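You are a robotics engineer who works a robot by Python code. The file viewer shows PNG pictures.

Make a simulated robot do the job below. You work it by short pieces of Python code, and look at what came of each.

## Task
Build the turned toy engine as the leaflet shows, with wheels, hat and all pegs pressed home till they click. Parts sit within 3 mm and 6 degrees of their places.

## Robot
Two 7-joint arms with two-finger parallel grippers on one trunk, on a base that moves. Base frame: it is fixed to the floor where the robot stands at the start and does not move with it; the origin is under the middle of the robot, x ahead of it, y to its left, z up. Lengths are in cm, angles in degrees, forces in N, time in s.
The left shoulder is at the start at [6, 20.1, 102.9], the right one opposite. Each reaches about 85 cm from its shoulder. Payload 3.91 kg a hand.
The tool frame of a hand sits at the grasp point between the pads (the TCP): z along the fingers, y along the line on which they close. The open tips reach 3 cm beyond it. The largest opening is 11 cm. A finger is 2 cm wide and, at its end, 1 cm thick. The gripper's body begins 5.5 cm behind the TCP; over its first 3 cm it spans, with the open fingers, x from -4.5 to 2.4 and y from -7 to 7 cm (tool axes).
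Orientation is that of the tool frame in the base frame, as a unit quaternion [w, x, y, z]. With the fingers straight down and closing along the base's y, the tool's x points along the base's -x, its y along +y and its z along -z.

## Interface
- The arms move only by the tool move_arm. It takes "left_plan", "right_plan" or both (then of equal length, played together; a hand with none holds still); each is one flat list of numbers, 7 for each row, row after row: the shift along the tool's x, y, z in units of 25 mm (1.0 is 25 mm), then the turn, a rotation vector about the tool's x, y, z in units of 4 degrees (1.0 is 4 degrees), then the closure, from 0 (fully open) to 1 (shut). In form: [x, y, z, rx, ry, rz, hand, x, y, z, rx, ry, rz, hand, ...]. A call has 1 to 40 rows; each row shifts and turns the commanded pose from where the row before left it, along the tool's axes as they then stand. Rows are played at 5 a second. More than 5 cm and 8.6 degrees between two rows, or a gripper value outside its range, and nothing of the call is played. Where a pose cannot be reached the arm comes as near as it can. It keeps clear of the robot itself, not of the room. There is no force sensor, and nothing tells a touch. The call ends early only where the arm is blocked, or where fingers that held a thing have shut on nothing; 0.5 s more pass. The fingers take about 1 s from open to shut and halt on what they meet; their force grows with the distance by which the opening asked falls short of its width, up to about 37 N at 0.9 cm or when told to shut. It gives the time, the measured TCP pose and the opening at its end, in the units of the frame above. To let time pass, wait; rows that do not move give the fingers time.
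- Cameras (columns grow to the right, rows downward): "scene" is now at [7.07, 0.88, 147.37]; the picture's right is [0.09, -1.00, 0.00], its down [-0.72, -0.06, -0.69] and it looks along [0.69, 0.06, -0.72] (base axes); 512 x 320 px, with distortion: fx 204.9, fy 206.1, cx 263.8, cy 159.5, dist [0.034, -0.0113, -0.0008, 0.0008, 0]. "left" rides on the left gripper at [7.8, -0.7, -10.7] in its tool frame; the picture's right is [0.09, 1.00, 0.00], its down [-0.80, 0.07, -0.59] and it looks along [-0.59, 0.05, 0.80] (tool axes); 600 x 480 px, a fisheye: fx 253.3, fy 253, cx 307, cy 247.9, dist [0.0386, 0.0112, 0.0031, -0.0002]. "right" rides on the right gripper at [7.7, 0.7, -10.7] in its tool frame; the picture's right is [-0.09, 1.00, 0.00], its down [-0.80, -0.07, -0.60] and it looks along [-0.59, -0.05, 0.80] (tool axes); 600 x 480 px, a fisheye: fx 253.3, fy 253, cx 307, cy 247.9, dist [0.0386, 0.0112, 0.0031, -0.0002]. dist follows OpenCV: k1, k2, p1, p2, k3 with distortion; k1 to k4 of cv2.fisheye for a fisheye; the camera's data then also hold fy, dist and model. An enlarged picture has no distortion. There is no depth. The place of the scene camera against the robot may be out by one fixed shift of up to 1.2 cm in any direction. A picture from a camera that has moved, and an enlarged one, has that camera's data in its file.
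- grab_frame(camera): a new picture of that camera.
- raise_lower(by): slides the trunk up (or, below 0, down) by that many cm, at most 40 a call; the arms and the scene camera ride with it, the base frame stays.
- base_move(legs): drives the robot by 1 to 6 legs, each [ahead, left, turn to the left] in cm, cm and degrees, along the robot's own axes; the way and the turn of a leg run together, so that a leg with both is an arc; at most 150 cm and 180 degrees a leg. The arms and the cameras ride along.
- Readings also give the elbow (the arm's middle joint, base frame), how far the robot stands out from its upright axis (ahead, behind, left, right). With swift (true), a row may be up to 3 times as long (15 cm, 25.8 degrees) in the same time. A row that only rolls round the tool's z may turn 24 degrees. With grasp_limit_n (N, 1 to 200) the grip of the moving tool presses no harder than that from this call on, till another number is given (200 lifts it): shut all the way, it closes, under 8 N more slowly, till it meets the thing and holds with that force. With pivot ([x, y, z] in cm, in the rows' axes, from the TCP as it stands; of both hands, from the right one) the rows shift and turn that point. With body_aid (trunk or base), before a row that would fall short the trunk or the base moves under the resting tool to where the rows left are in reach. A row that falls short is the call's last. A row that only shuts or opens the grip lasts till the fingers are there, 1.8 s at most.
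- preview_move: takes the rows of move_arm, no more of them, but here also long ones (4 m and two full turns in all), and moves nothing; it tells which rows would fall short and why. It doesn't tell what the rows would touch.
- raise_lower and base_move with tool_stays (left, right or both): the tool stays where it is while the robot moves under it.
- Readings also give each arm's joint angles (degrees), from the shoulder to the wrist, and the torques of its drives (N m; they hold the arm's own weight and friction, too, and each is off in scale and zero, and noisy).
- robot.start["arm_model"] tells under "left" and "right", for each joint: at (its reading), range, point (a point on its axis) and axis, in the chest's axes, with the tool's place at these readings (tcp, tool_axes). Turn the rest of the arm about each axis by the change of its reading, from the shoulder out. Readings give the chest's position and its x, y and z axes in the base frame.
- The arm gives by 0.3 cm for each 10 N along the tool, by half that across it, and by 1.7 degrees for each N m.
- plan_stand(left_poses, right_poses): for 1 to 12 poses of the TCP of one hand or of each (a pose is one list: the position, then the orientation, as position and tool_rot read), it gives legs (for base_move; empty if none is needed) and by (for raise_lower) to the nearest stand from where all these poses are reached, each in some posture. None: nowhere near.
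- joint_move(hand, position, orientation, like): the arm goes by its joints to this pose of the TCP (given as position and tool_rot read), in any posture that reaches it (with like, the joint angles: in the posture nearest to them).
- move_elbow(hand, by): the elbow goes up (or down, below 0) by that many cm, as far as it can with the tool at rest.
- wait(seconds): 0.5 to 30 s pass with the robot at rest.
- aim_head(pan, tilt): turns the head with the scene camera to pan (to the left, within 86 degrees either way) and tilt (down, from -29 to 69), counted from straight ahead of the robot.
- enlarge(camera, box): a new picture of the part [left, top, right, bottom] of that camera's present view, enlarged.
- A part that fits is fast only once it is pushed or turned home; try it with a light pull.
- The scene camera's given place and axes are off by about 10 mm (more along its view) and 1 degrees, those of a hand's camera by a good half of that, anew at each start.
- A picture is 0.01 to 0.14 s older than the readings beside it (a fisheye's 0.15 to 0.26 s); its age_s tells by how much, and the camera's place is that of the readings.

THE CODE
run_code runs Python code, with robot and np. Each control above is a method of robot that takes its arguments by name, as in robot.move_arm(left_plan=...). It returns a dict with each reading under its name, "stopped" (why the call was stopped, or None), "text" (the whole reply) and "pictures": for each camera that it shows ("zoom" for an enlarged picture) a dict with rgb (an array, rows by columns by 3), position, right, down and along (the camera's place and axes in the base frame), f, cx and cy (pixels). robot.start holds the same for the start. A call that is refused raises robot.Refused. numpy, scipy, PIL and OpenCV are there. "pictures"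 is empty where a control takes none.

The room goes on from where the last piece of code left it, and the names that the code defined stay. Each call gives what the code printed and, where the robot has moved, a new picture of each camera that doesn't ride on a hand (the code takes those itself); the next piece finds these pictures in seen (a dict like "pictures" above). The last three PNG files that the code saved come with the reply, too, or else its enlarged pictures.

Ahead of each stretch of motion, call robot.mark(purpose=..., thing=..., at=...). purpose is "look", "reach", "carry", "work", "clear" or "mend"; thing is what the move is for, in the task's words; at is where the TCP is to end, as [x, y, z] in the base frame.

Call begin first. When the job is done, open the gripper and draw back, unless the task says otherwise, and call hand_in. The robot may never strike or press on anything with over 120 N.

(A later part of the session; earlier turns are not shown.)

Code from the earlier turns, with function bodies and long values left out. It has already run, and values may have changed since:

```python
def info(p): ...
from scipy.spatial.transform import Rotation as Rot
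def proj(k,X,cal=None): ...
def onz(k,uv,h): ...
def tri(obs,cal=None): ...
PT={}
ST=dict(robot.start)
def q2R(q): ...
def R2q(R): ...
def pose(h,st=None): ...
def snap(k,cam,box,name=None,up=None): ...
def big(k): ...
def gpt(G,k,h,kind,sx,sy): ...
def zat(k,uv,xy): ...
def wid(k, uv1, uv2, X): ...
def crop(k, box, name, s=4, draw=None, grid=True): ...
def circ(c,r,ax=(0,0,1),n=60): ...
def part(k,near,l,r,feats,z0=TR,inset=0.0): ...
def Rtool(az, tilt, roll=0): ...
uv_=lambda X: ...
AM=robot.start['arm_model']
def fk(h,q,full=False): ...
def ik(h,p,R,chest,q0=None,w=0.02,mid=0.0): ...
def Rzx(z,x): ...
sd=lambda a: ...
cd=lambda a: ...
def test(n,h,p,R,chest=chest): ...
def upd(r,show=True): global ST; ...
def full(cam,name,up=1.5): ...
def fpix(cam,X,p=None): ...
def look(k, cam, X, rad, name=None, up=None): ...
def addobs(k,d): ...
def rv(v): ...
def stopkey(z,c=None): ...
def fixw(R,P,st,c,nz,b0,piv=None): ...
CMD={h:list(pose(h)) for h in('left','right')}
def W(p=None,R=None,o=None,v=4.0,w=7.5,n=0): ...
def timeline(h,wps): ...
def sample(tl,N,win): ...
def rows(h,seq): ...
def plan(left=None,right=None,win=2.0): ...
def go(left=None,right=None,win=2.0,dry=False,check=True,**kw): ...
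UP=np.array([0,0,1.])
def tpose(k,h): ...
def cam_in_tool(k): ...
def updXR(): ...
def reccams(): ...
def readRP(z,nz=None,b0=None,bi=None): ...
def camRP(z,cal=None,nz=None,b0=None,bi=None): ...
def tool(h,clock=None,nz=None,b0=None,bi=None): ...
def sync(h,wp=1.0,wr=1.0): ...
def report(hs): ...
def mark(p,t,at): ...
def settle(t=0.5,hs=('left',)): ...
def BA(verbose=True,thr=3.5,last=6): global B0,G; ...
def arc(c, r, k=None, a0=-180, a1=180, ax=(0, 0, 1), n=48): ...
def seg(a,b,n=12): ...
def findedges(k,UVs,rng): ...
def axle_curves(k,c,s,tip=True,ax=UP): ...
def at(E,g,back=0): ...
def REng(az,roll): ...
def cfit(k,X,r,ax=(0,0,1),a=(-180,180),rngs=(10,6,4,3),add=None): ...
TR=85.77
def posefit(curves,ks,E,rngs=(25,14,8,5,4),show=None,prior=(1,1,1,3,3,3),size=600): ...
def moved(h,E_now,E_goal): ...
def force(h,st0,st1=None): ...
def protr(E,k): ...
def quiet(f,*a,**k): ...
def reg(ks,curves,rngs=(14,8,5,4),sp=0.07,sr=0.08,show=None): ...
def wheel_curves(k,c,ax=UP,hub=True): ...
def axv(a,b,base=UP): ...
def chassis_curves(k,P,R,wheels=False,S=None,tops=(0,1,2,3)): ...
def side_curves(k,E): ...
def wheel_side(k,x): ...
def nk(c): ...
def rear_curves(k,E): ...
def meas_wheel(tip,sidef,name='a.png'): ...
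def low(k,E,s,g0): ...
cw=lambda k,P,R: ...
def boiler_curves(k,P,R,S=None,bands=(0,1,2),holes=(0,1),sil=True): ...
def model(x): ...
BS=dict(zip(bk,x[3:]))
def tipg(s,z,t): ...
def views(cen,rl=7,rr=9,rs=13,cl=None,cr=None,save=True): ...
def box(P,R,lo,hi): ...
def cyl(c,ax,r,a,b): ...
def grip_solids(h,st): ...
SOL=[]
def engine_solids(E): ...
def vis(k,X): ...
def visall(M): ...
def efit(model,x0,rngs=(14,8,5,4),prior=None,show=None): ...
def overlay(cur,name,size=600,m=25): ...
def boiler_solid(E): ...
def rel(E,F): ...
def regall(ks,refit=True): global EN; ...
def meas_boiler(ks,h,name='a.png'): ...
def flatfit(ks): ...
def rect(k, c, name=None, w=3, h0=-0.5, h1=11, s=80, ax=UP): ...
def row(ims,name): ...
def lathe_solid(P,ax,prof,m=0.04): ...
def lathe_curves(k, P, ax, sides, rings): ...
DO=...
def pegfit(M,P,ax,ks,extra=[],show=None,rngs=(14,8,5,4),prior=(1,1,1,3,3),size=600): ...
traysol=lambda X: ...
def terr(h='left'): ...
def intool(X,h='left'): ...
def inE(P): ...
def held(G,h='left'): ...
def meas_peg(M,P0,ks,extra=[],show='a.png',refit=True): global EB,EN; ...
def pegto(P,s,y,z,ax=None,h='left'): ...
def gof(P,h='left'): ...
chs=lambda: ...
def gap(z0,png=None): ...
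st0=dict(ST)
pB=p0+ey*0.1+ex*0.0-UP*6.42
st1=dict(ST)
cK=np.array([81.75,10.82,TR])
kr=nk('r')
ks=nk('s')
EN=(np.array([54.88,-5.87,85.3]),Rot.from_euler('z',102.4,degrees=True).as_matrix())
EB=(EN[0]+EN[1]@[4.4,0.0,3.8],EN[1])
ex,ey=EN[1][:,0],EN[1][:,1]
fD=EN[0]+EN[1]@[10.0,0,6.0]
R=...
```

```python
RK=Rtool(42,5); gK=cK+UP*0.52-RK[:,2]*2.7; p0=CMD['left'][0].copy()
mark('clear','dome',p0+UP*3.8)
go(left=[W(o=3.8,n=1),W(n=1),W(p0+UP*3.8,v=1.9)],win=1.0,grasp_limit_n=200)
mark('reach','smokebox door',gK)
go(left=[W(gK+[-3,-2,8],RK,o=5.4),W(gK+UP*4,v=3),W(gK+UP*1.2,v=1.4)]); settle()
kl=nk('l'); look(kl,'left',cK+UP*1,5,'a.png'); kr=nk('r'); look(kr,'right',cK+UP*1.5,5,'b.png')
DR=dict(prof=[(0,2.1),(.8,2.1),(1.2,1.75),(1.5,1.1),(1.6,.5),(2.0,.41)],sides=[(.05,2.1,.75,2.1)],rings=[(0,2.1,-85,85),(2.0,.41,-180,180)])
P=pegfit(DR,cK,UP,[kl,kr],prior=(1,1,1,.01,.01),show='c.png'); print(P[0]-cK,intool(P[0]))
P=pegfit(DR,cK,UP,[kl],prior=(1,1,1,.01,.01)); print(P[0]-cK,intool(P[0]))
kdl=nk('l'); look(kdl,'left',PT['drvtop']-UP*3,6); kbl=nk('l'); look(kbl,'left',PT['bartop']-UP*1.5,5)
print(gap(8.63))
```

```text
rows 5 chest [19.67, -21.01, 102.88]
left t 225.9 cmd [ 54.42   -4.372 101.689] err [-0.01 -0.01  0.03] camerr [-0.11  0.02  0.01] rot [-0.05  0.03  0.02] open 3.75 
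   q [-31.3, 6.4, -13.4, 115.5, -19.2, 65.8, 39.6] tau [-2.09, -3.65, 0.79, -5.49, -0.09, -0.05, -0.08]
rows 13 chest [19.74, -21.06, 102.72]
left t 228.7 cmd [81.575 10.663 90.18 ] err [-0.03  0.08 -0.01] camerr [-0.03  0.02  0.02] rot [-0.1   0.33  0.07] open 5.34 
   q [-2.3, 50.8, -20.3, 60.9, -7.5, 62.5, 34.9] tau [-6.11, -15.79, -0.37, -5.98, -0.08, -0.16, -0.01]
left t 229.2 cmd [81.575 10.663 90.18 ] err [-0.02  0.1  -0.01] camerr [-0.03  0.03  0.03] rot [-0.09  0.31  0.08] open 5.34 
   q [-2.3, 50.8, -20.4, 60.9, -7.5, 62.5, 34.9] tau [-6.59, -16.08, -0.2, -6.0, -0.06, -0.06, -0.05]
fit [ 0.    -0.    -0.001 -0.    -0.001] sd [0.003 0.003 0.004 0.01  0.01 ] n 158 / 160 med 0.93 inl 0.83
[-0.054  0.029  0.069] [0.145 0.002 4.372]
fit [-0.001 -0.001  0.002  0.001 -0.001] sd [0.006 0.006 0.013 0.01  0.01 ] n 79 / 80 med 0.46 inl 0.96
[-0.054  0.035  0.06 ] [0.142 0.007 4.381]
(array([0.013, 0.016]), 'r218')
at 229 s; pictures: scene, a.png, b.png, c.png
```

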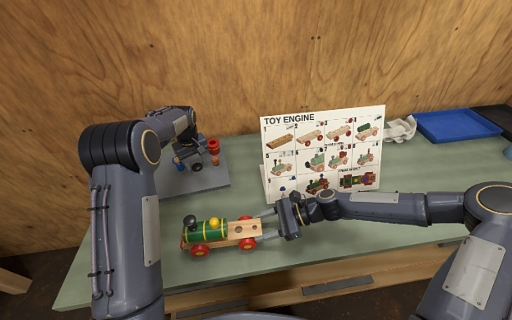

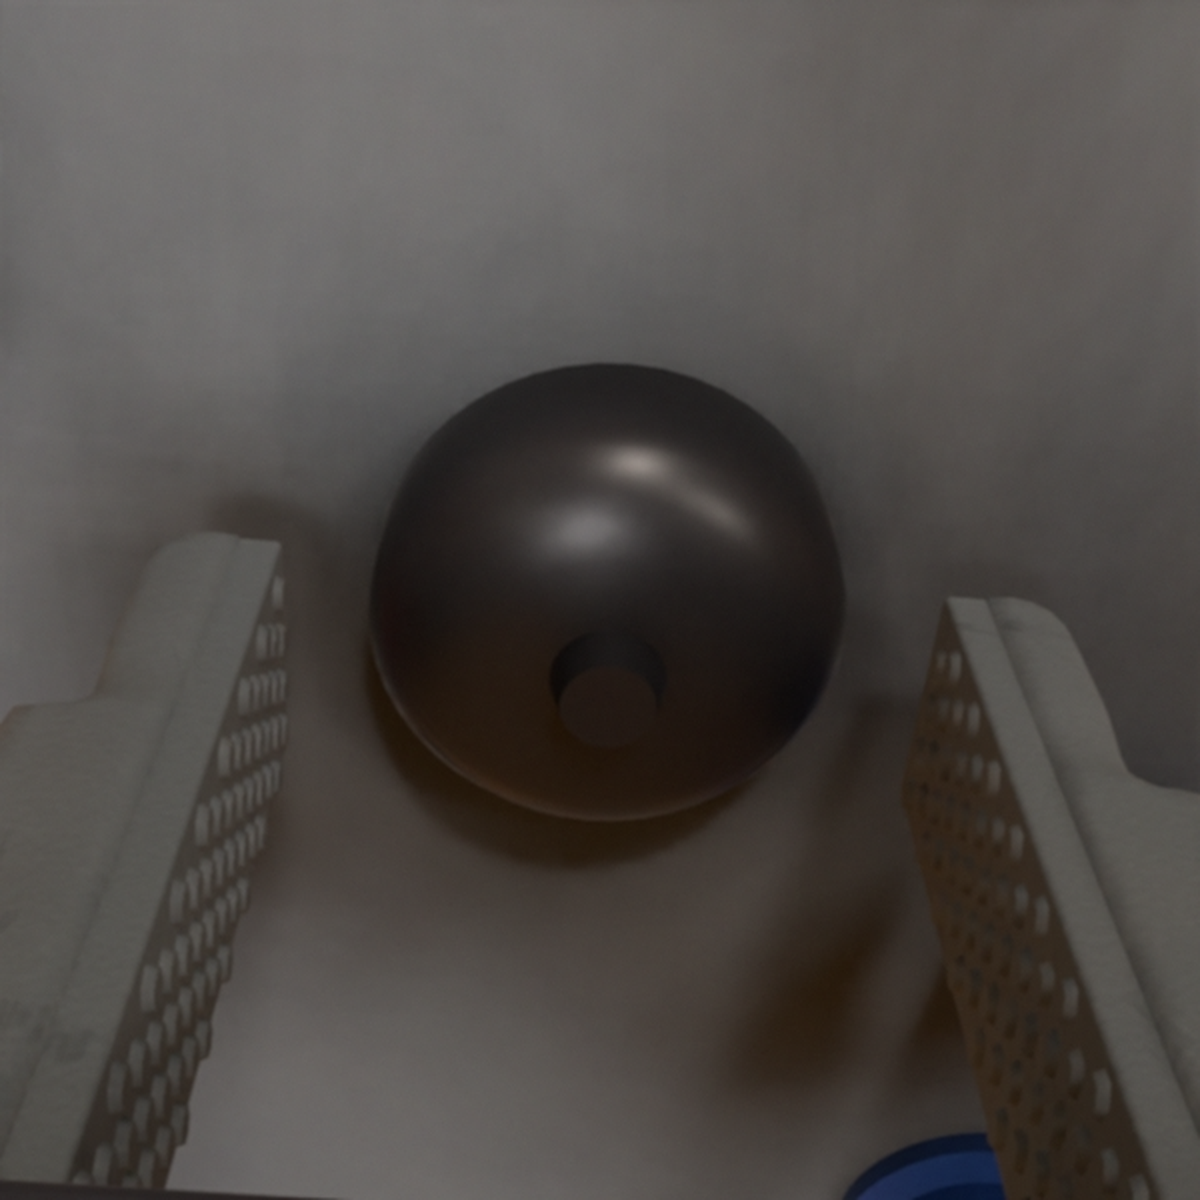

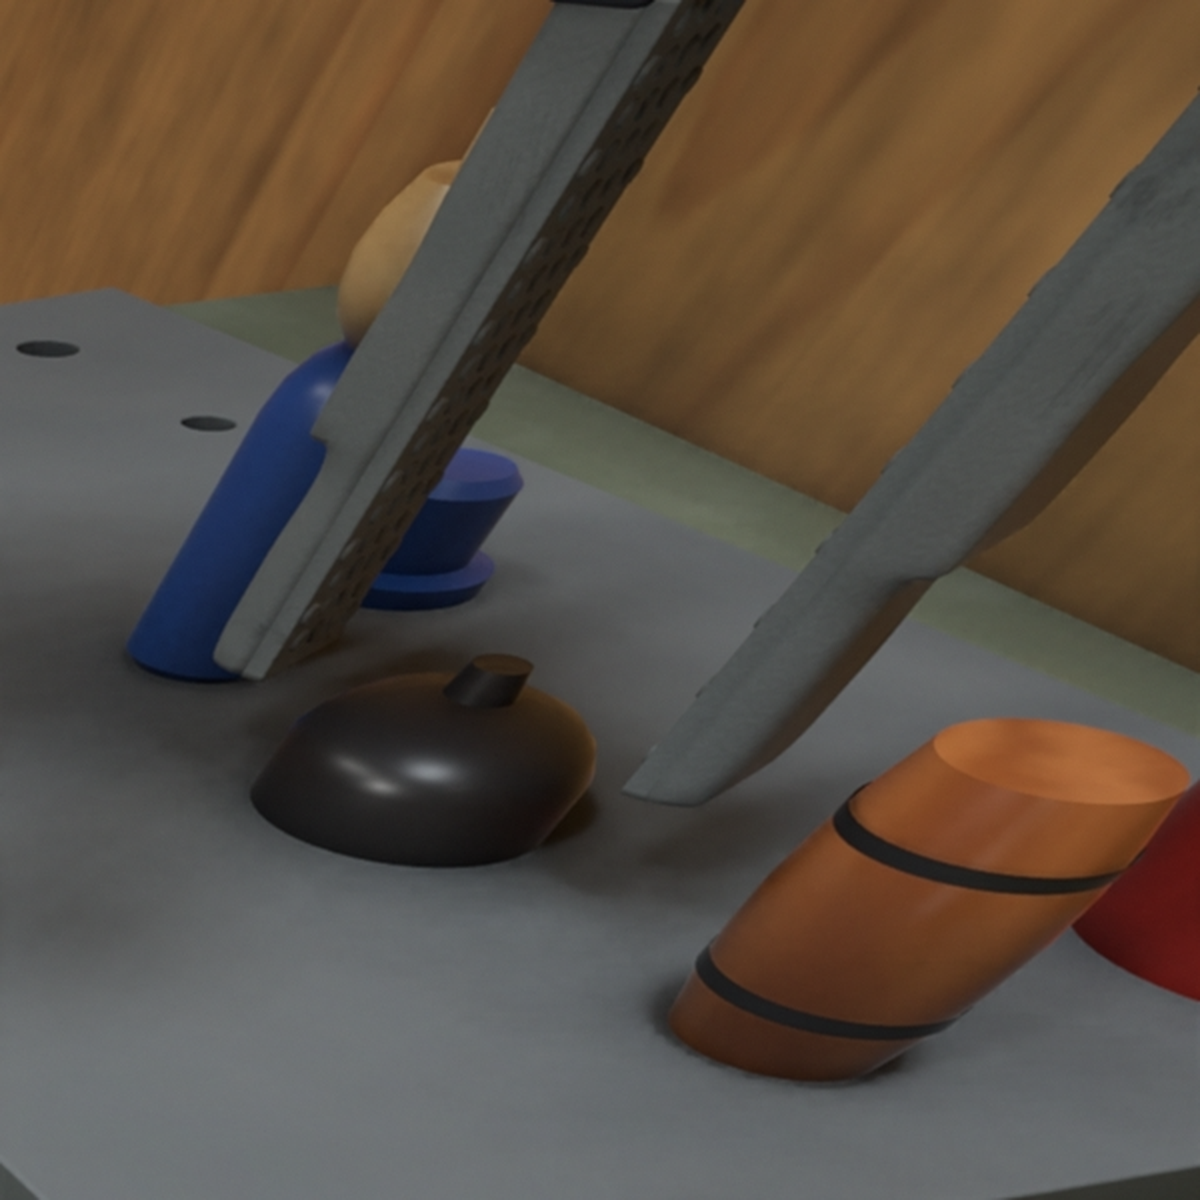

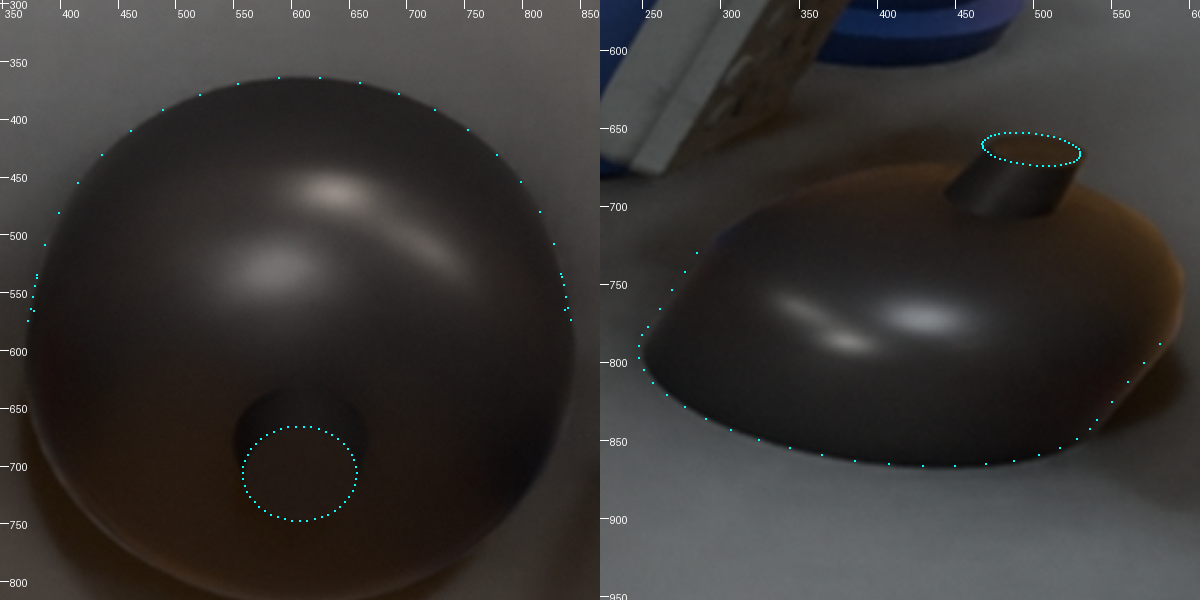

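```python
go(left=[W(CMD['left'][0]-UP*1.13,o=4.9,v=0.5)],win=1.0)
go(left=[W(o=0)],win=0.9)
kl=nk('l'); look(kl,'left',cK+UP*1,5,'a.png'); kr=nk('r'); look(kr,'right',cK+UP*1.5,5,'b.png')
P=pegfit(DR,P[0],UP,[kl],prior=(1,1,1,.01,.01)); GK=gof(P); print(GK)
def slerp(Ra,Rb,f): return Rot.from_rotvec(f*Rot.from_matrix(Rb@Ra.T).as_rotvec()).as_matrix()@Ra
RJ=Rzx(-ex*cd(5)-UP*sd(5),UP); pJ=fD-RJ@GK[0]; p0=CMD['left'][0].copy()
wp=[W(p0+UP*2.6,v=1.0),W(np.array([73,10.3,96.]),slerp(RK,RJ,0.15),v=3),W(pJ+ex*4.6+UP*1.5-ey*1.5,RJ),W(pJ+ex*2.3,v=1.3)]
s=go(left=wp,dry=True)
g=np.array([[x,y,z] for x in np.linspace(-4.7,4.5,6) for y in np.linspace(-7,7,8) for z in np.linspace(-5.5,-14,6)]+[[x,y,z] for x in(-4.5,4.5) for y in(-4.5,4.5) for z in np.linspace(-14,-30,8)]+[[x,y,z] for x in(-1.1,1.1) for y in(-3.7,3.7) for z in np.linspace(-5.5,3,8)])
for p,R,o in s['left']:
    X=p+g@R.T; d=np.hypot(np.linalg.norm(X[:,:2]-PT['drvtop'][:2],axis=1),np.maximum(0,X[:,2]-92)).min()-1.25
    print(np.round(p,1),'driver %.1f low %.1f'%(d,X[:,2].min()),'door',np.round((p+R@GK[0]-EN[0])@EN[1],1))
```

```text
rows 4 chest [19.74, -21.05, 102.72]
left t 230.2 cmd [81.575 10.663 89.05 ] err [ 0.05  0.09 -0.04] camerr [-0.11 -0.01 -0.07] rot [ 0.01 -0.12  0.09] open 5.06 
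   q [-2.0, 51.3, -20.3, 62.1, -7.5, 60.3, 35.0] tau [-6.11, -16.15, -0.12, -6.33, -0.03, -0.18, -0.04]
rows 1 chest [19.74, -21.06, 102.72]
left t 231.3 cmd [81.575 10.663 89.05 ] err [ 0.07  0.09 -0.06] camerr [-0.09 -0.04 -0.02] rot [-0.04  0.08  0.06] open 4.03 
   q [-2.0, 51.5, -20.3, 61.9, -7.5, 60.5, 35.0] tau [-6.37, -15.87, -0.28, -5.9, -0.08, -0.08, -0.05]
fit [-0.     0.     0.    -0.    -0.001] sd [0.006 0.006 0.013 0.01  0.01 ] n 73 / 80 med 0.50 inl 0.88
(array([0.028, 0.002, 3.126]), array([-0.086,  0.   , -0.996]))
rows 23 every row is in reach
[81.6 10.7 89.3] driver 1.4 low 86.2 door [ 10.5 -29.8   0.9]
[81.6 10.7 90. ] driver 1.4 low 86.9 door [ 10.5 -29.8   1.6]
[81.5 10.7 91. ] driver 1.4 low 87.9 door [ 10.5 -29.8   2.6]
[80.5 10.6 92.1] driver 1.9 low 88.9 door [ 10.6 -28.7   3.6]
[78.3 10.5 93.3] driver 3.7 low 90.1 door [ 10.9 -26.5   4.9]
[75.7 10.4 94.6] driver 6.2 low 91.3 door [ 11.1 -23.8   6.2]
[73.4 10.4 95.6] driver 8.1 low 92.0 door [ 11.3 -21.4   7.2]
[71.5 10.4 95.8] driver 8.5 low 92.1 door [ 11.5 -19.4   7.5]
[69.8 10.5 95.5] driver 8.2 low 91.7 door [ 11.7 -17.7   7.3]
[68.2 10.6 95.3] driver 7.8 low 91.4 door [ 11.9 -16.1   7.3]
[66.5 10.8 95.1] driver 7.6 low 91.2 door [ 12.  -14.4   7.2]
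[64.9 10.9 94.8] driver 7.9 low 91.1 door [ 12.2 -12.8   7.2]
[63.2 11.  94.6] driver 8.8 low 91.0 door [ 12.5 -11.2   7.2]
[61.6 11.1 94.4] driver 10.1 low 90.9 door [12.7 -9.6  7.2]
[59.9 11.2 94.1] driver 11.8 low 91.0 door [13.  -8.1  7.2]
[58.3 11.3 93.9] driver 13.7 low 90.9 door [13.3 -6.6  7.3]
[56.6 11.5 93.6] driver 15.8 low 90.2 door [13.6 -5.1  7.3]
[55.  11.6 93.4] driver 17.9 low 89.6 door [14.  -3.6  7.4]
[53.4 11.6 93.1] driver 19.9 low 89.0 door [14.3 -2.3  7.4]
[52.4 11.2 92.7] driver 21.1 low 88.5 door [14.  -1.2  7.1]
[52.  10.2 92.1] driver 21.6 low 87.9 door [13.2 -0.6  6.6]
[51.7  9.5 91.7] driver 21.8 low 87.5 door [12.5 -0.2  6.2]
[51.6  9.2 91.5] driver 21.9 low 87.3 door [12.3  0.   6. ]
at 231 s; pictures: scene, a.png, b.png
```

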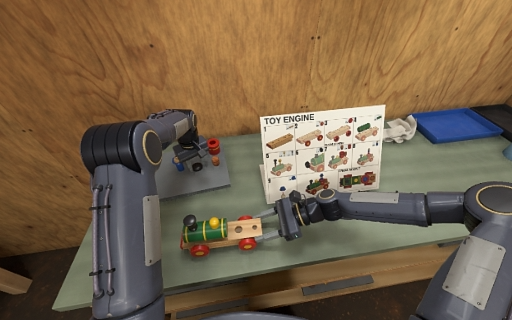

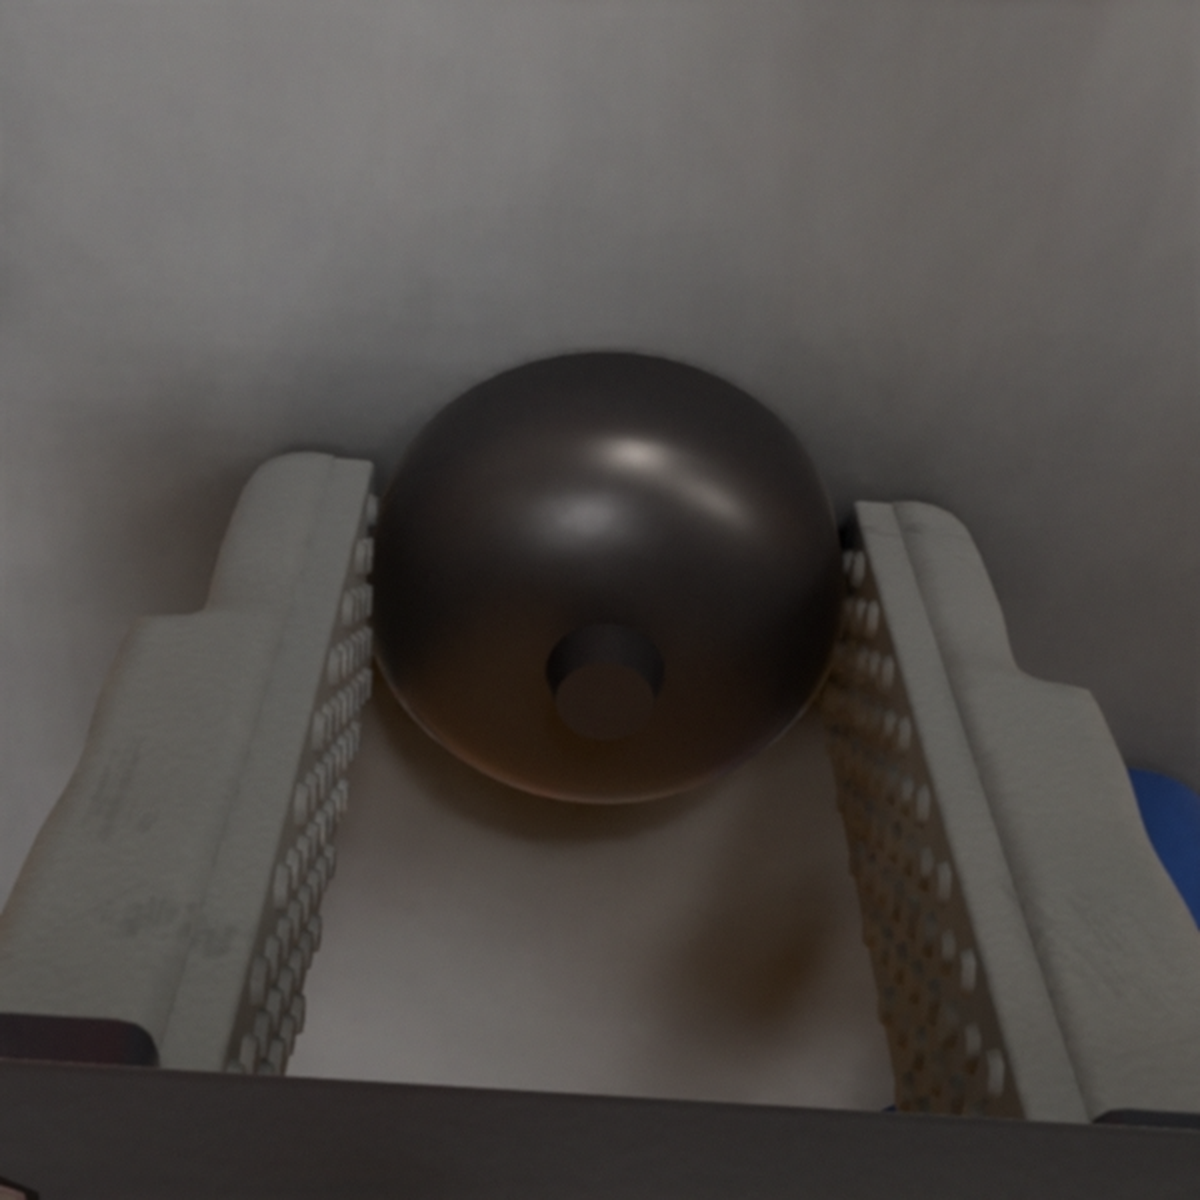

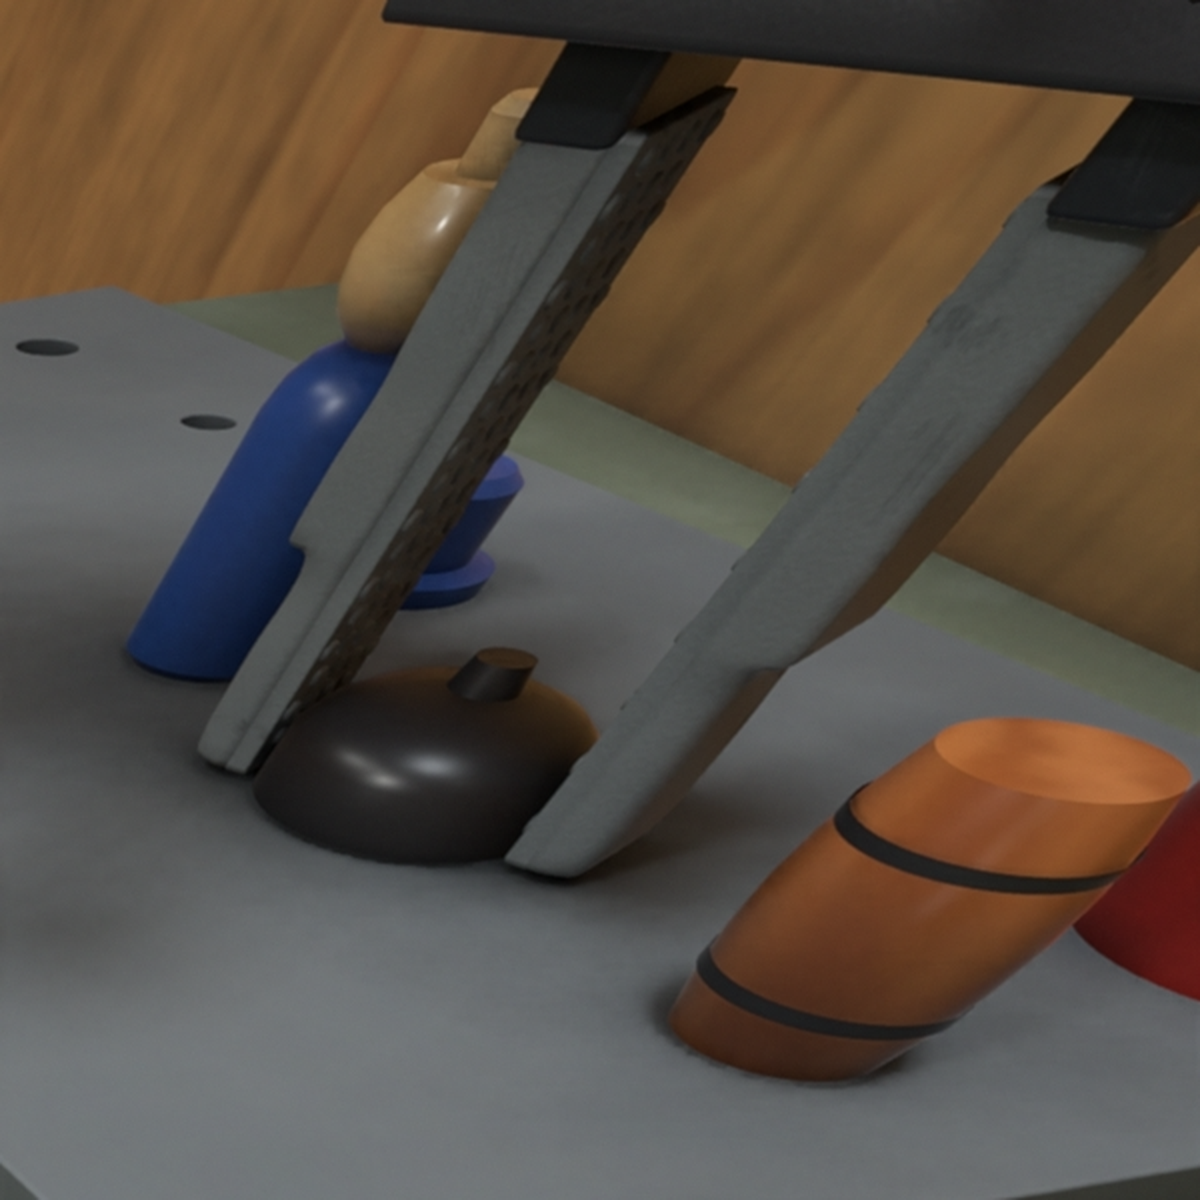

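```python
mark('carry','smokebox door',pJ)
go(left=wp); settle()
kl,kr,ks=views([8,0,6],rl=7,cr=[0,0,8],rr=10,rs=15)
ks2=nk('s'); look(ks2,'scene',fD+ex*1.5,5,'b.png');
```

```text
rows 23 chest [19.62, -21.03, 102.88]
left t 236.5 cmd [51.572  9.187 91.545] err [-0.09  0.07 -0.07] camerr [-0.15 -0.08 -0.1 ] rot [-0.09  0.13  0.06] open 4.03 
   q [45.1, 37.6, -14.1, 108.6, 46.8, 95.4, 15.0] tau [-3.43, -13.31, 0.42, -1.17, 0.3, 1.13, -0.05]
left t 237.0 cmd [51.572  9.187 91.545] err [-0.08  0.07 -0.06] camerr [-0.14 -0.08 -0.09] rot [-0.09  0.11  0.05] open 4.03 
   q [45.1, 37.6, -14.1, 108.6, 46.8, 95.4, 15.0] tau [-2.86, -12.9, 0.36, -1.44, 0.25, 1.2, -0.01]
l221 r222 s223
at 237 s; pictures: scene, a.png, c.png, b.png
```

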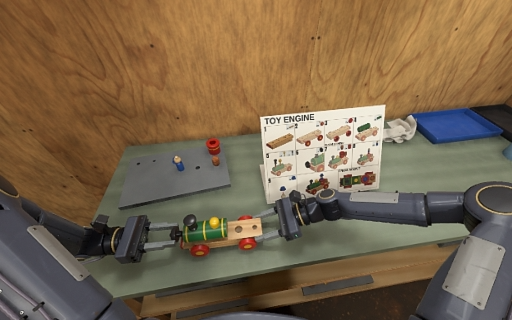

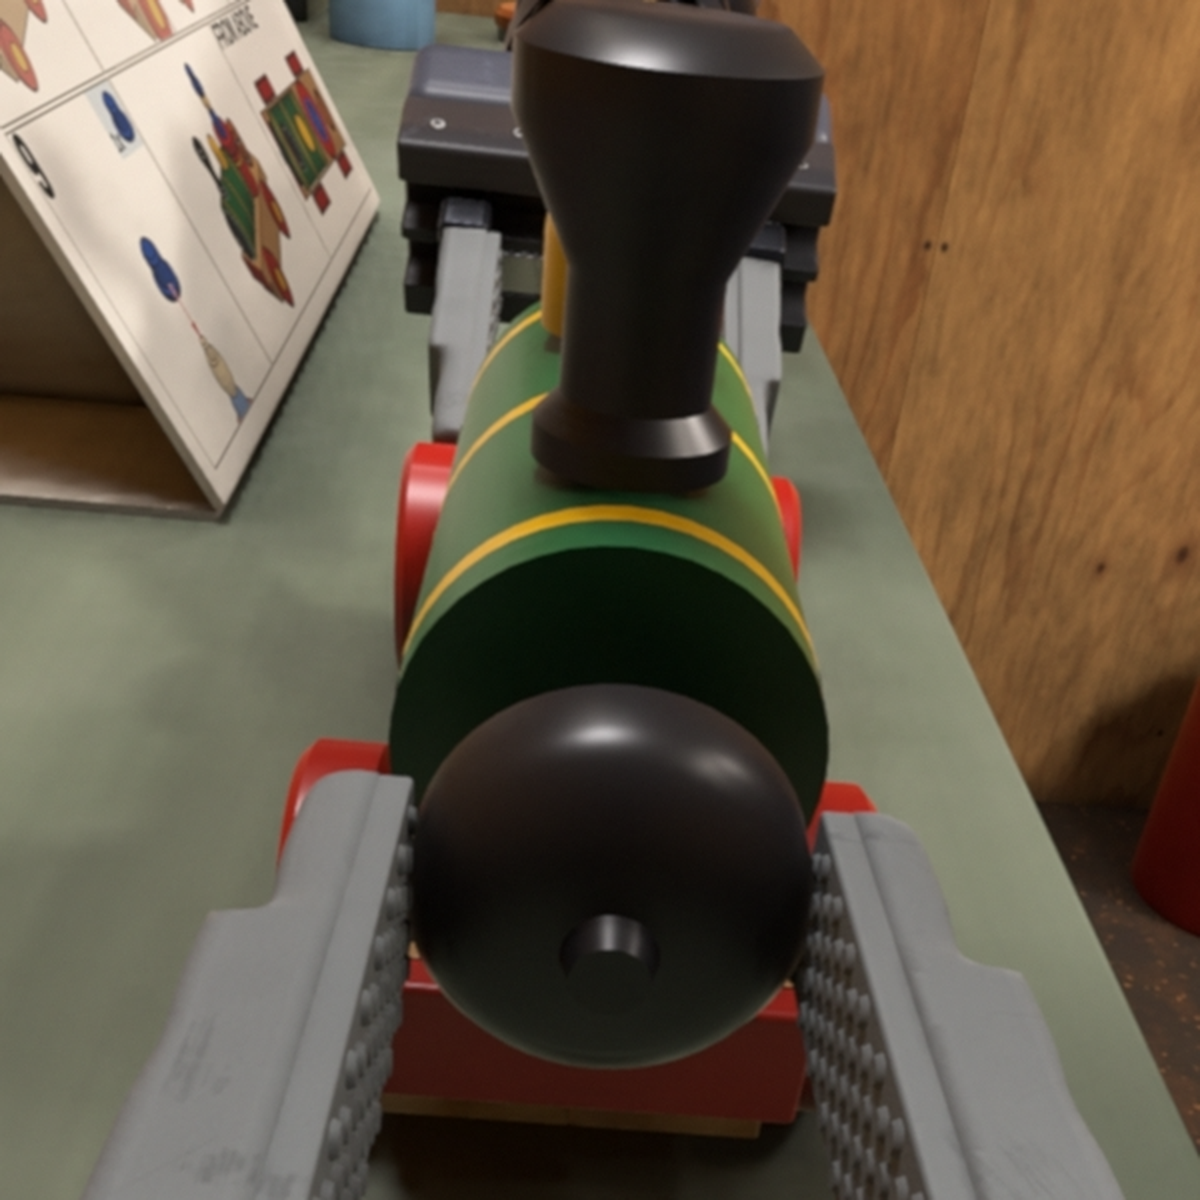

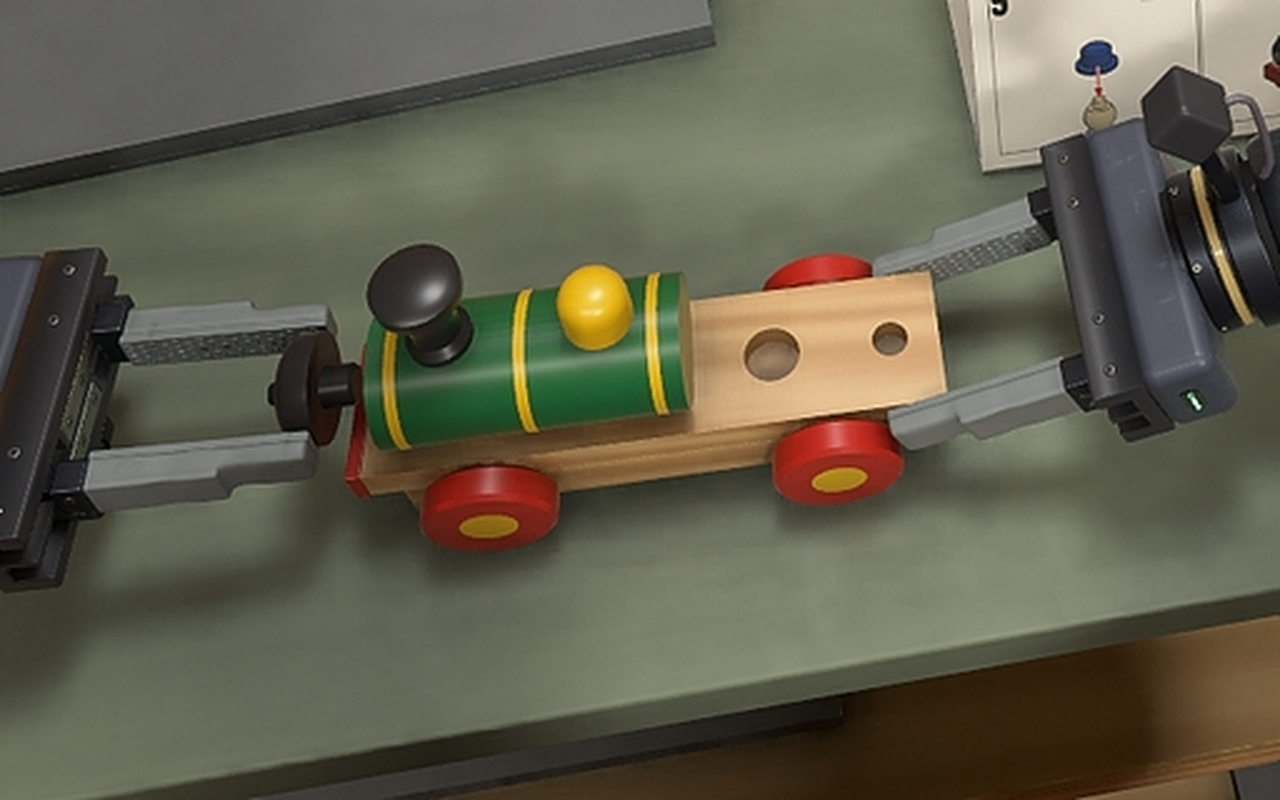

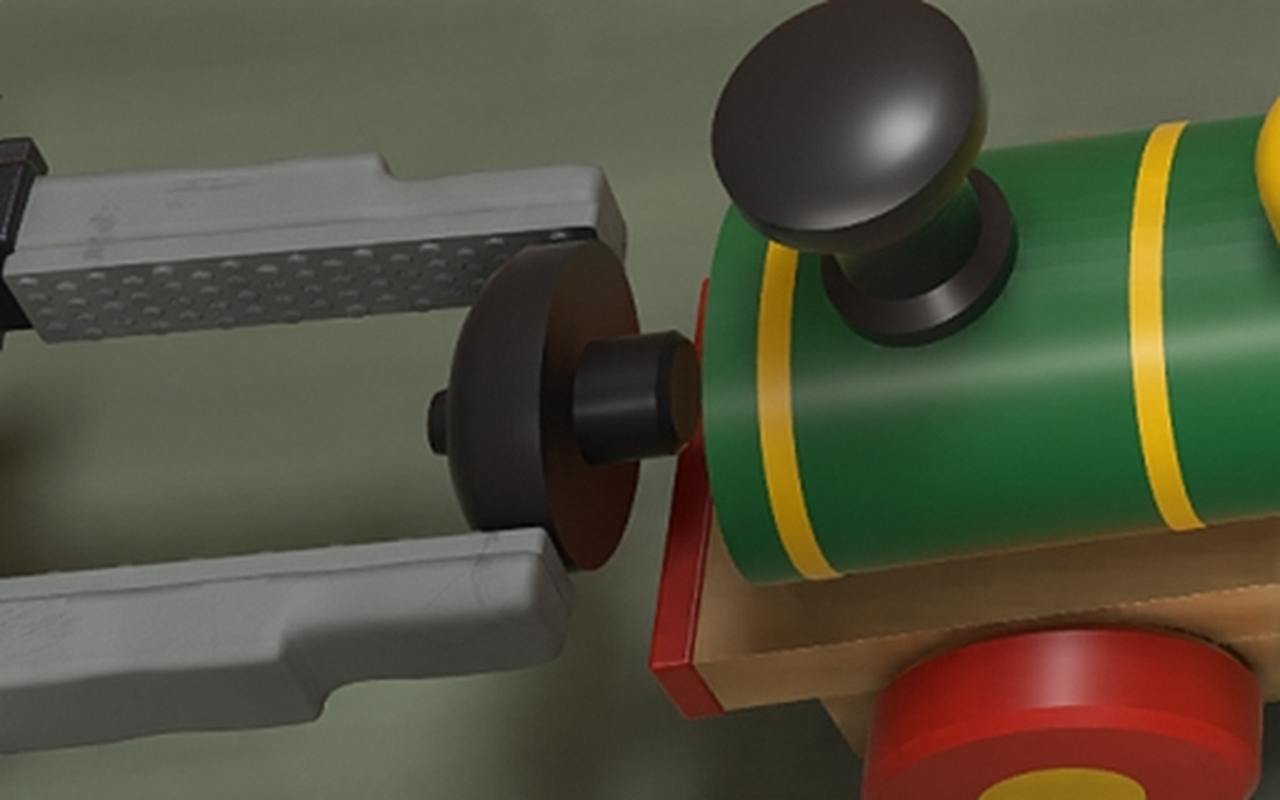

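```python
DR2=dict(prof=[(-1.2,.62),(-1.07,.75),(0,.75)]+DR['prof'],sides=DR['sides']+[(-1.05,.75,-.05,.75)],rings=[(0,2.1,-180,180),(2.0,.41,-180,180),(1.6,.5,-80,80)])
dms=lambda:[lathe_solid(EN[0]+EN[1]@[1.5,0,8.63],EN[1][:,2],DO['prof'],-0.08)]
P=meas_peg(DR2,held(GK),[kl,kr,ks],chs()+dms(),show=None)
P=pegfit(DR2,*P,[kl,ks2],engine_solids(EN)+[boiler_solid(EB)]+chs()+dms())
overlay(sum([boiler_curves(k,*EB,holes=())+cw(k,*EN)+lathe_curves(k,*P,DR2['sides'],DR2['rings']) for k in (kl,ks2)],[]),'a.png',800)
inB=lambda P:((P[0]-EB[0])@EB[1]-[5.6,0,2.2],np.degrees(P[1]@EB[1])[1:])
print(inB(P),inE(P),gof(P),BS)
```

```text
engine moved [ 0.09   0.002 -0.01 ] [-0.473 -0.526  0.112]
Traceback (most recent call last):
  File "code47", line 3, in quiet
    with contextlib.redirect_stdout(io.StringIO()): return f(*a,**k)
                                                           ~^^^^^^^^
  File "code47", line 8, in reg
    print('reg',ks,end=' '); x=efit(m,np.zeros(6),rngs=rngs,prior=np.array([sp]*3+[sr]*3)/4); NZ[key]=x
                               ~~~~^^^^^^^^^^^^^^^^^^^^^^^^^^^^^^^^^^^^^^^^^^^^^^^^^^^^^^^^^
  File "code75", line 40, in efit
    r=f(x,False); sdv=np.sqrt(np.diag(np.linalg.pinv(s.jac.T@s.jac)))
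  File "code75", line 38, in f
    return np.concatenate(r)
           ~~~~~~~~~~~~~~^^^
ValueError: need at least one array to concatenate
at 237 s; pictures: none, as the robot has not moved
```

```python
P0=held(GK); SOL[:]=engine_solids(EN)+[boiler_solid(EB),lathe_solid(*P0,DR2['prof'],-0.1)]+chs()+dms()
for k in(kl,kr,ks): print(k,sum(v.sum() for v in visall(cw(k,*EN))),sum(v.sum() for v in visall(boiler_curves(k,*EB))))
print(BS)
```

```text
l221 0 144
r222 110 147
s223 180 173
{'R': 2.605, 'c': 2.2, 'xb': -5.9, 'xf': 5.6, 'b1': -4.9, 'b2': 0, 'b3': 4.7, 'bw': 0.21}
at 237 s; pictures: none, as the robot has not moved
```

```python
PC=lambda:(EN[0]+EN[1]@[7.3,0,8.63],EN[1][:,2])
def meas_door(kl,ks,P0,show='a.png'):
    global EB
    sol=engine_solids(EN)+[boiler_solid(EB)]+chs()+dms(); SOL[:]=sol+[lathe_solid(*P0,DR2['prof'],-0.1)]
    bc=lambda k,P,R:boiler_curves(k,P,R,holes=())
    E=posefit(bc,[kl,ks],EB,rngs=(20,12,8,5,4),prior=(1,1,1,.3,.02,.3)); print('boiler',*rel(EB,E)); EB=E
    for k in(kl,ks): reg(k,lambda k:bc(k,*EB),rngs=(10,6,4))
    P=pegfit(DR2,*P0,[kl,ks],sol); print('both',inB(P),gof(P))
    P1=pegfit(DR2,*P,[kl],sol,prior=(1,1,1,.01,.01)); print('left',inB(P1))
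    overlay(sum([bc(k,*EB)+lathe_curves(k,*P,DR2['sides'],DR2['rings']) for k in (kl,ks)],[]),show,800); return P
inB=lambda P:((P[0]-EB[0])@EB[1]-[5.6,0,2.2],np.degrees(P[1]@EB[1])[1:])
P=meas_door(kl,ks2,held(GK)); print(EB)
```

```text
fit [-0.049  0.026 -0.085 -0.624 -0.     0.091] sd [0.003 0.005 0.004 0.044 0.02  0.04 ] n 204 / 392 med 0.96 inl 0.78
boiler [ 0.035  0.043 -0.085] [0.136 0.608 0.094]
reg ['l221'] fit [-0.014  0.116  0.042  0.004  0.003  0.007] sd [0.009 0.028 0.012 0.021 0.02  0.021] n 120 / 196 med 0.92 inl 0.88
reg ['s224'] fit [-0.004 -0.    -0.017 -0.005  0.022  0.008] sd [0.019 0.015 0.049 0.017 0.027 0.023] n 84 / 196 med 0.49 inl 1.00
fit [-0.001 -0.003 -0.001  0.019  0.071] sd [0.003 0.003 0.005 0.165 0.098] n 182 / 278 med 0.99 inl 0.80
both (array([ 2.198,  0.007, -0.003]), array([-0.087, -0.263])) (array([ 0.006, -0.005,  3.207]), array([-0.092,  0.001, -0.996]))
fit [ 0.    -0.004 -0.002 -0.001 -0.   ] sd [0.003 0.014 0.009 0.01  0.01 ] n 91 / 139 med 0.48 inl 0.82
left (array([2.287, 0.007, 0.054]), array([-0.087, -0.265]))
(array([53.833, -1.502, 89.045]), array([[-0.218, -0.976, -0.006],
       [ 0.976, -0.218,  0.   ],
       [-0.001, -0.006,  1.   ]]))
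at 237 s; pictures: a.png
```

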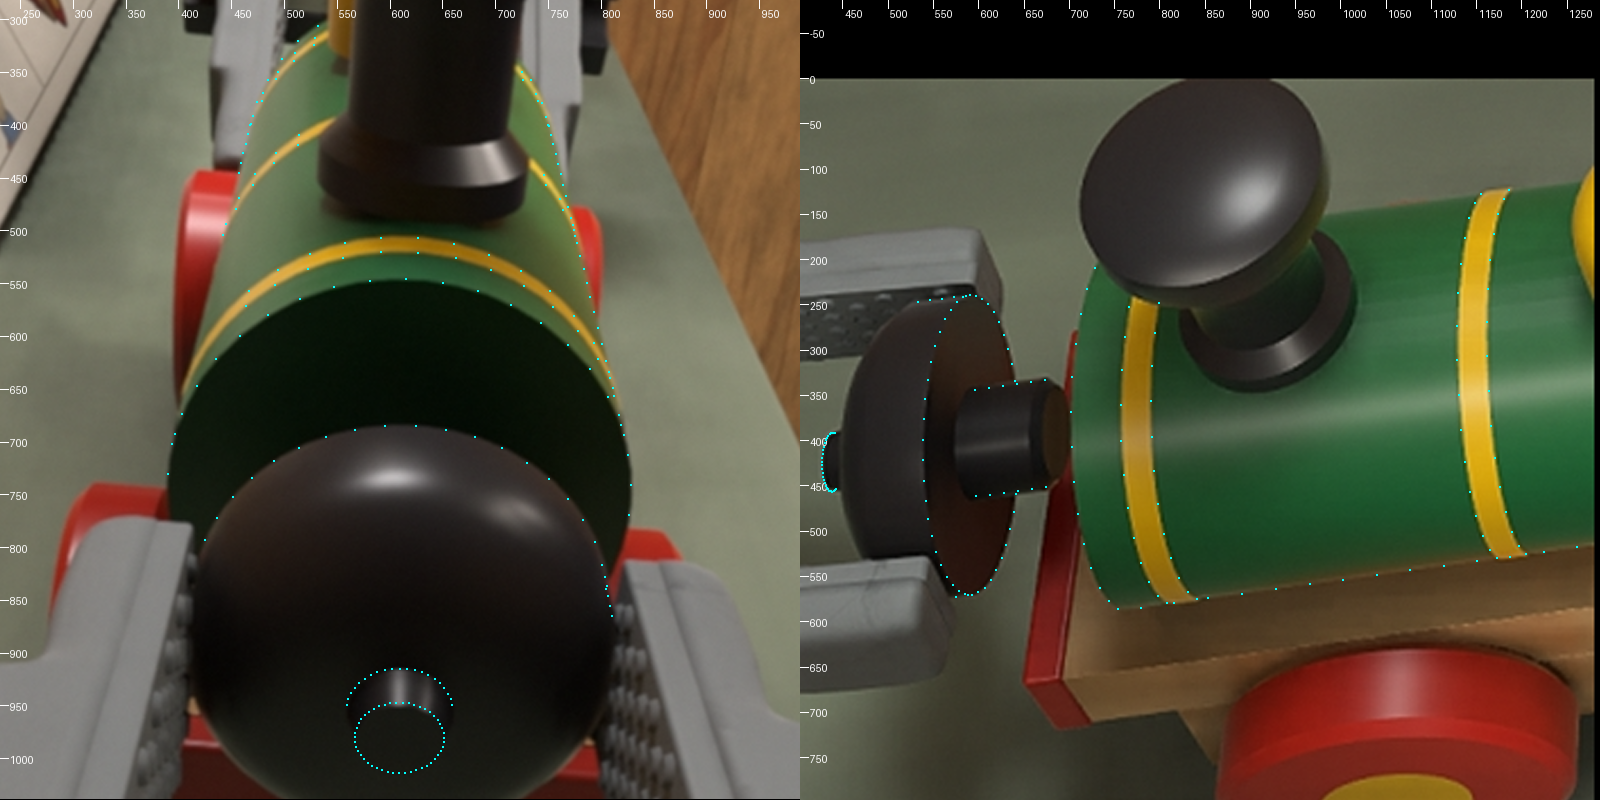

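```python
GK=gof(P); st0=dict(ST); p0=CMD['left'][0].copy(); pJ=p0-ex*2.22
go(left=[W(pJ+ex*1.6+UP*0.05,v=0.35),W(pJ+ex*0.75+UP*0.02,v=0.3)],win=1.0); settle(); print(force('left',st0),force('right',st0))
kl=nk('l'); look(kl,'left',fD,7); ks2=nk('s'); look(ks2,'scene',fD-ex*1.0,6)
P=meas_door(kl,ks2,held(GK))
```

```text
rows 6 chest [19.62, -21.04, 102.88]
left t 238.4 cmd [51.887  7.752 91.565] err [-0.11 -0.05 -0.1 ] camerr [-0.18 -0.08 -0.09] rot [-0.05  0.05  0.09] open 4.03 
   q [43.9, 37.3, -13.4, 110.7, 48.0, 93.3, 14.7] tau [-3.37, -13.13, 0.51, -1.11, 0.29, 1.1, -0.06]
left t 238.9 cmd [51.887  7.752 91.565] err [-0.12 -0.04 -0.1 ] camerr [-0.18 -0.07 -0.09] rot [-0.05  0.06  0.08] open 4.03 
   q [43.9, 37.3, -13.4, 110.6, 48.0, 93.3, 14.8] tau [-3.02, -12.34, 0.57, -1.18, 0.17, 1.17, -0.05]
[-0.1 -1.2 -0.4] [0. 0. 0.]
fit [-0.023 -0.026  0.012 -0.401 -0.     0.097] sd [0.003 0.005 0.005 0.054 0.02  0.037] n 272 / 392 med 0.92 inl 0.79
boiler [-0.02   0.028  0.012] [0.087 0.391 0.099]
reg ['l225'] fit [-0.018  0.133 -0.044 -0.337  0.001  0.062] sd [0.015 0.039 0.036 0.085 0.02  0.041] n 137 / 196 med 0.96 inl 0.88
reg ['s226'] fit [ 0.006  0.002 -0.001 -0.14  -0.047  0.268] sd [0.021 0.017 0.016 0.024 0.022 0.04 ] n 136 / 196 med 0.48 inl 0.99
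fit [-0.001 -0.005  0.009 -0.567  0.16 ] sd [0.005 0.004 0.007 0.288 0.199] n 157 / 278 med 0.80 inl 0.80
both (array([0.714, 0.031, 0.069]), array([-0.858, -1.52 ])) (array([0.045, 0.011, 3.201]), array([-0.115, -0.012, -0.993]))
fit [ 0.    -0.001 -0.001 -0.    -0.001] sd [0.004 0.019 0.011 0.01  0.01 ] n 90 / 139 med 0.75 inl 0.89
left (array([0.753, 0.027, 0.09 ]), array([-0.857, -1.52 ]))
at 239 s; pictures: scene, a.png
```

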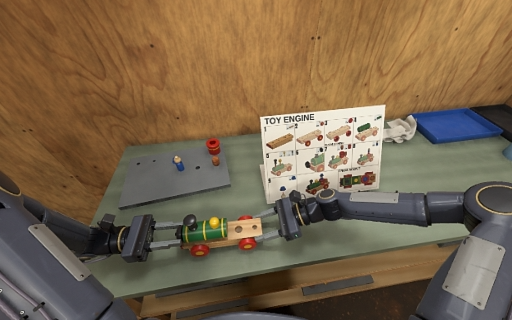

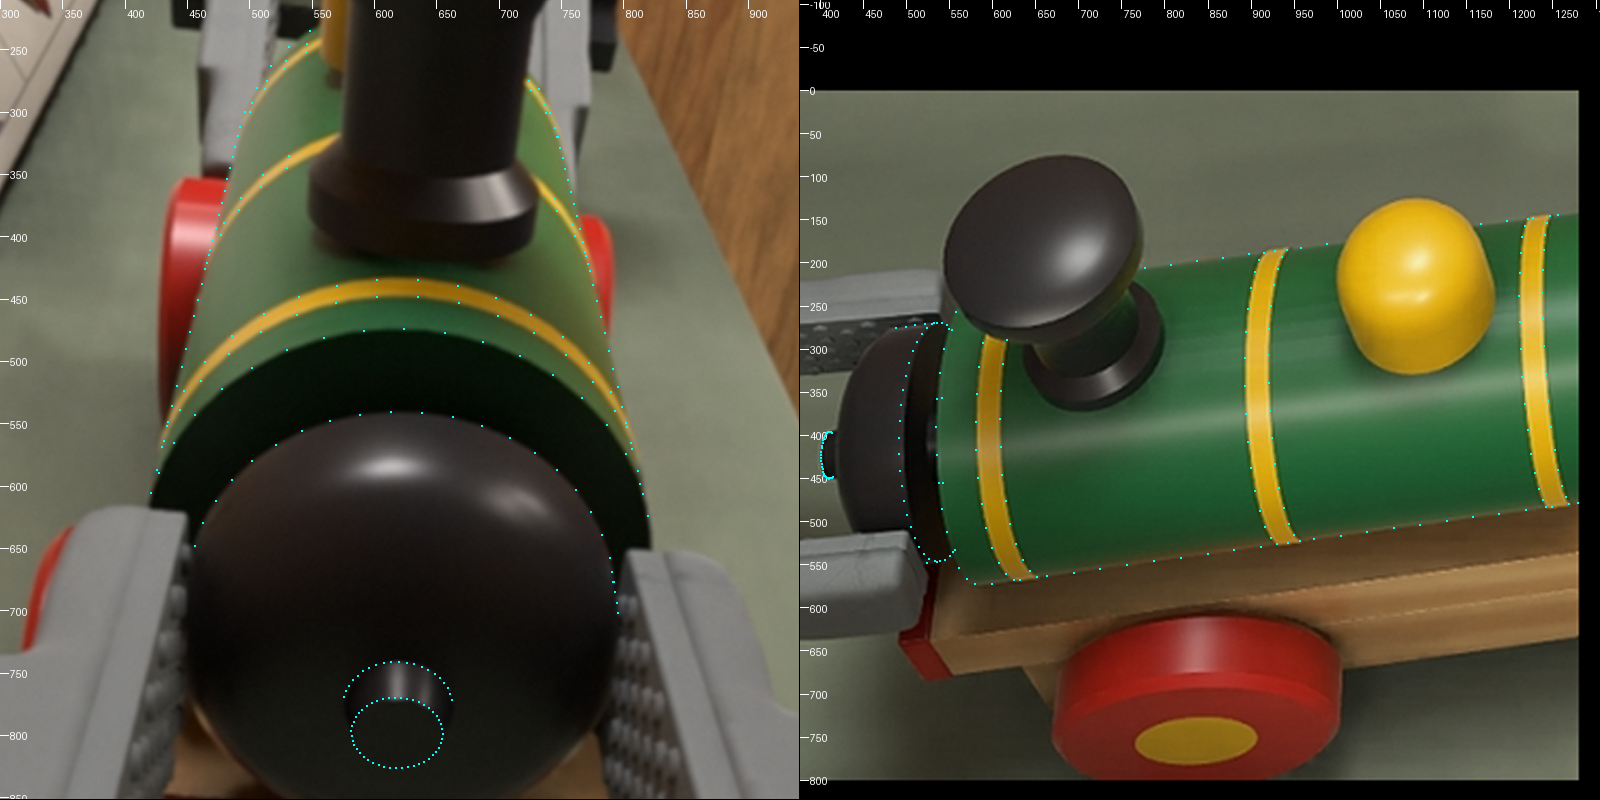

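```python
mark('work','smokebox door',pJ)
go(left=[W(pJ,v=0.35),W(pJ-ex*1.1,v=0.3)],win=1.0); print(force('left',st0)@EN[1],force('right',st0)@EN[1]); report(['right'])
kl=nk('l'); look(kl,'left',fD,7,'b.png'); ks2=nk('s'); look(ks2,'scene',fD-ex*1.0,6,'c.png')
```

```text
rows 7 chest [19.6, -21.03, 102.88]
left t 240.6 cmd [52.285  5.945 91.545] err [ 0.01  0.51 -0.01] camerr [-0.12  0.48 -0.  ] rot [0.19 0.07 0.08] open 4.03 
   q [42.6, 37.0, -12.8, 112.2, 49.1, 91.4, 14.7] tau [-6.81, -11.27, 3.47, 1.68, 0.64, 1.26, 0.0]
[-14.593  -1.573  -0.479] [ 9.779 -1.142 -0.599]
right t 240.6 cmd [ 57.39  -17.593  88.986] err [ 0.12 -0.36  0.13] camerr [ 0.15 -0.44  0.07] rot [0.06 0.07 0.08] open 5.6 
   q [30.3, 60.9, 43.9, 111.0, 16.6, 33.5, 65.0] tau [-7.96, -10.76, 6.33, 0.84, 0.61, 0.2, 0.0]
at 241 s; pictures: scene, b.png, c.png
```

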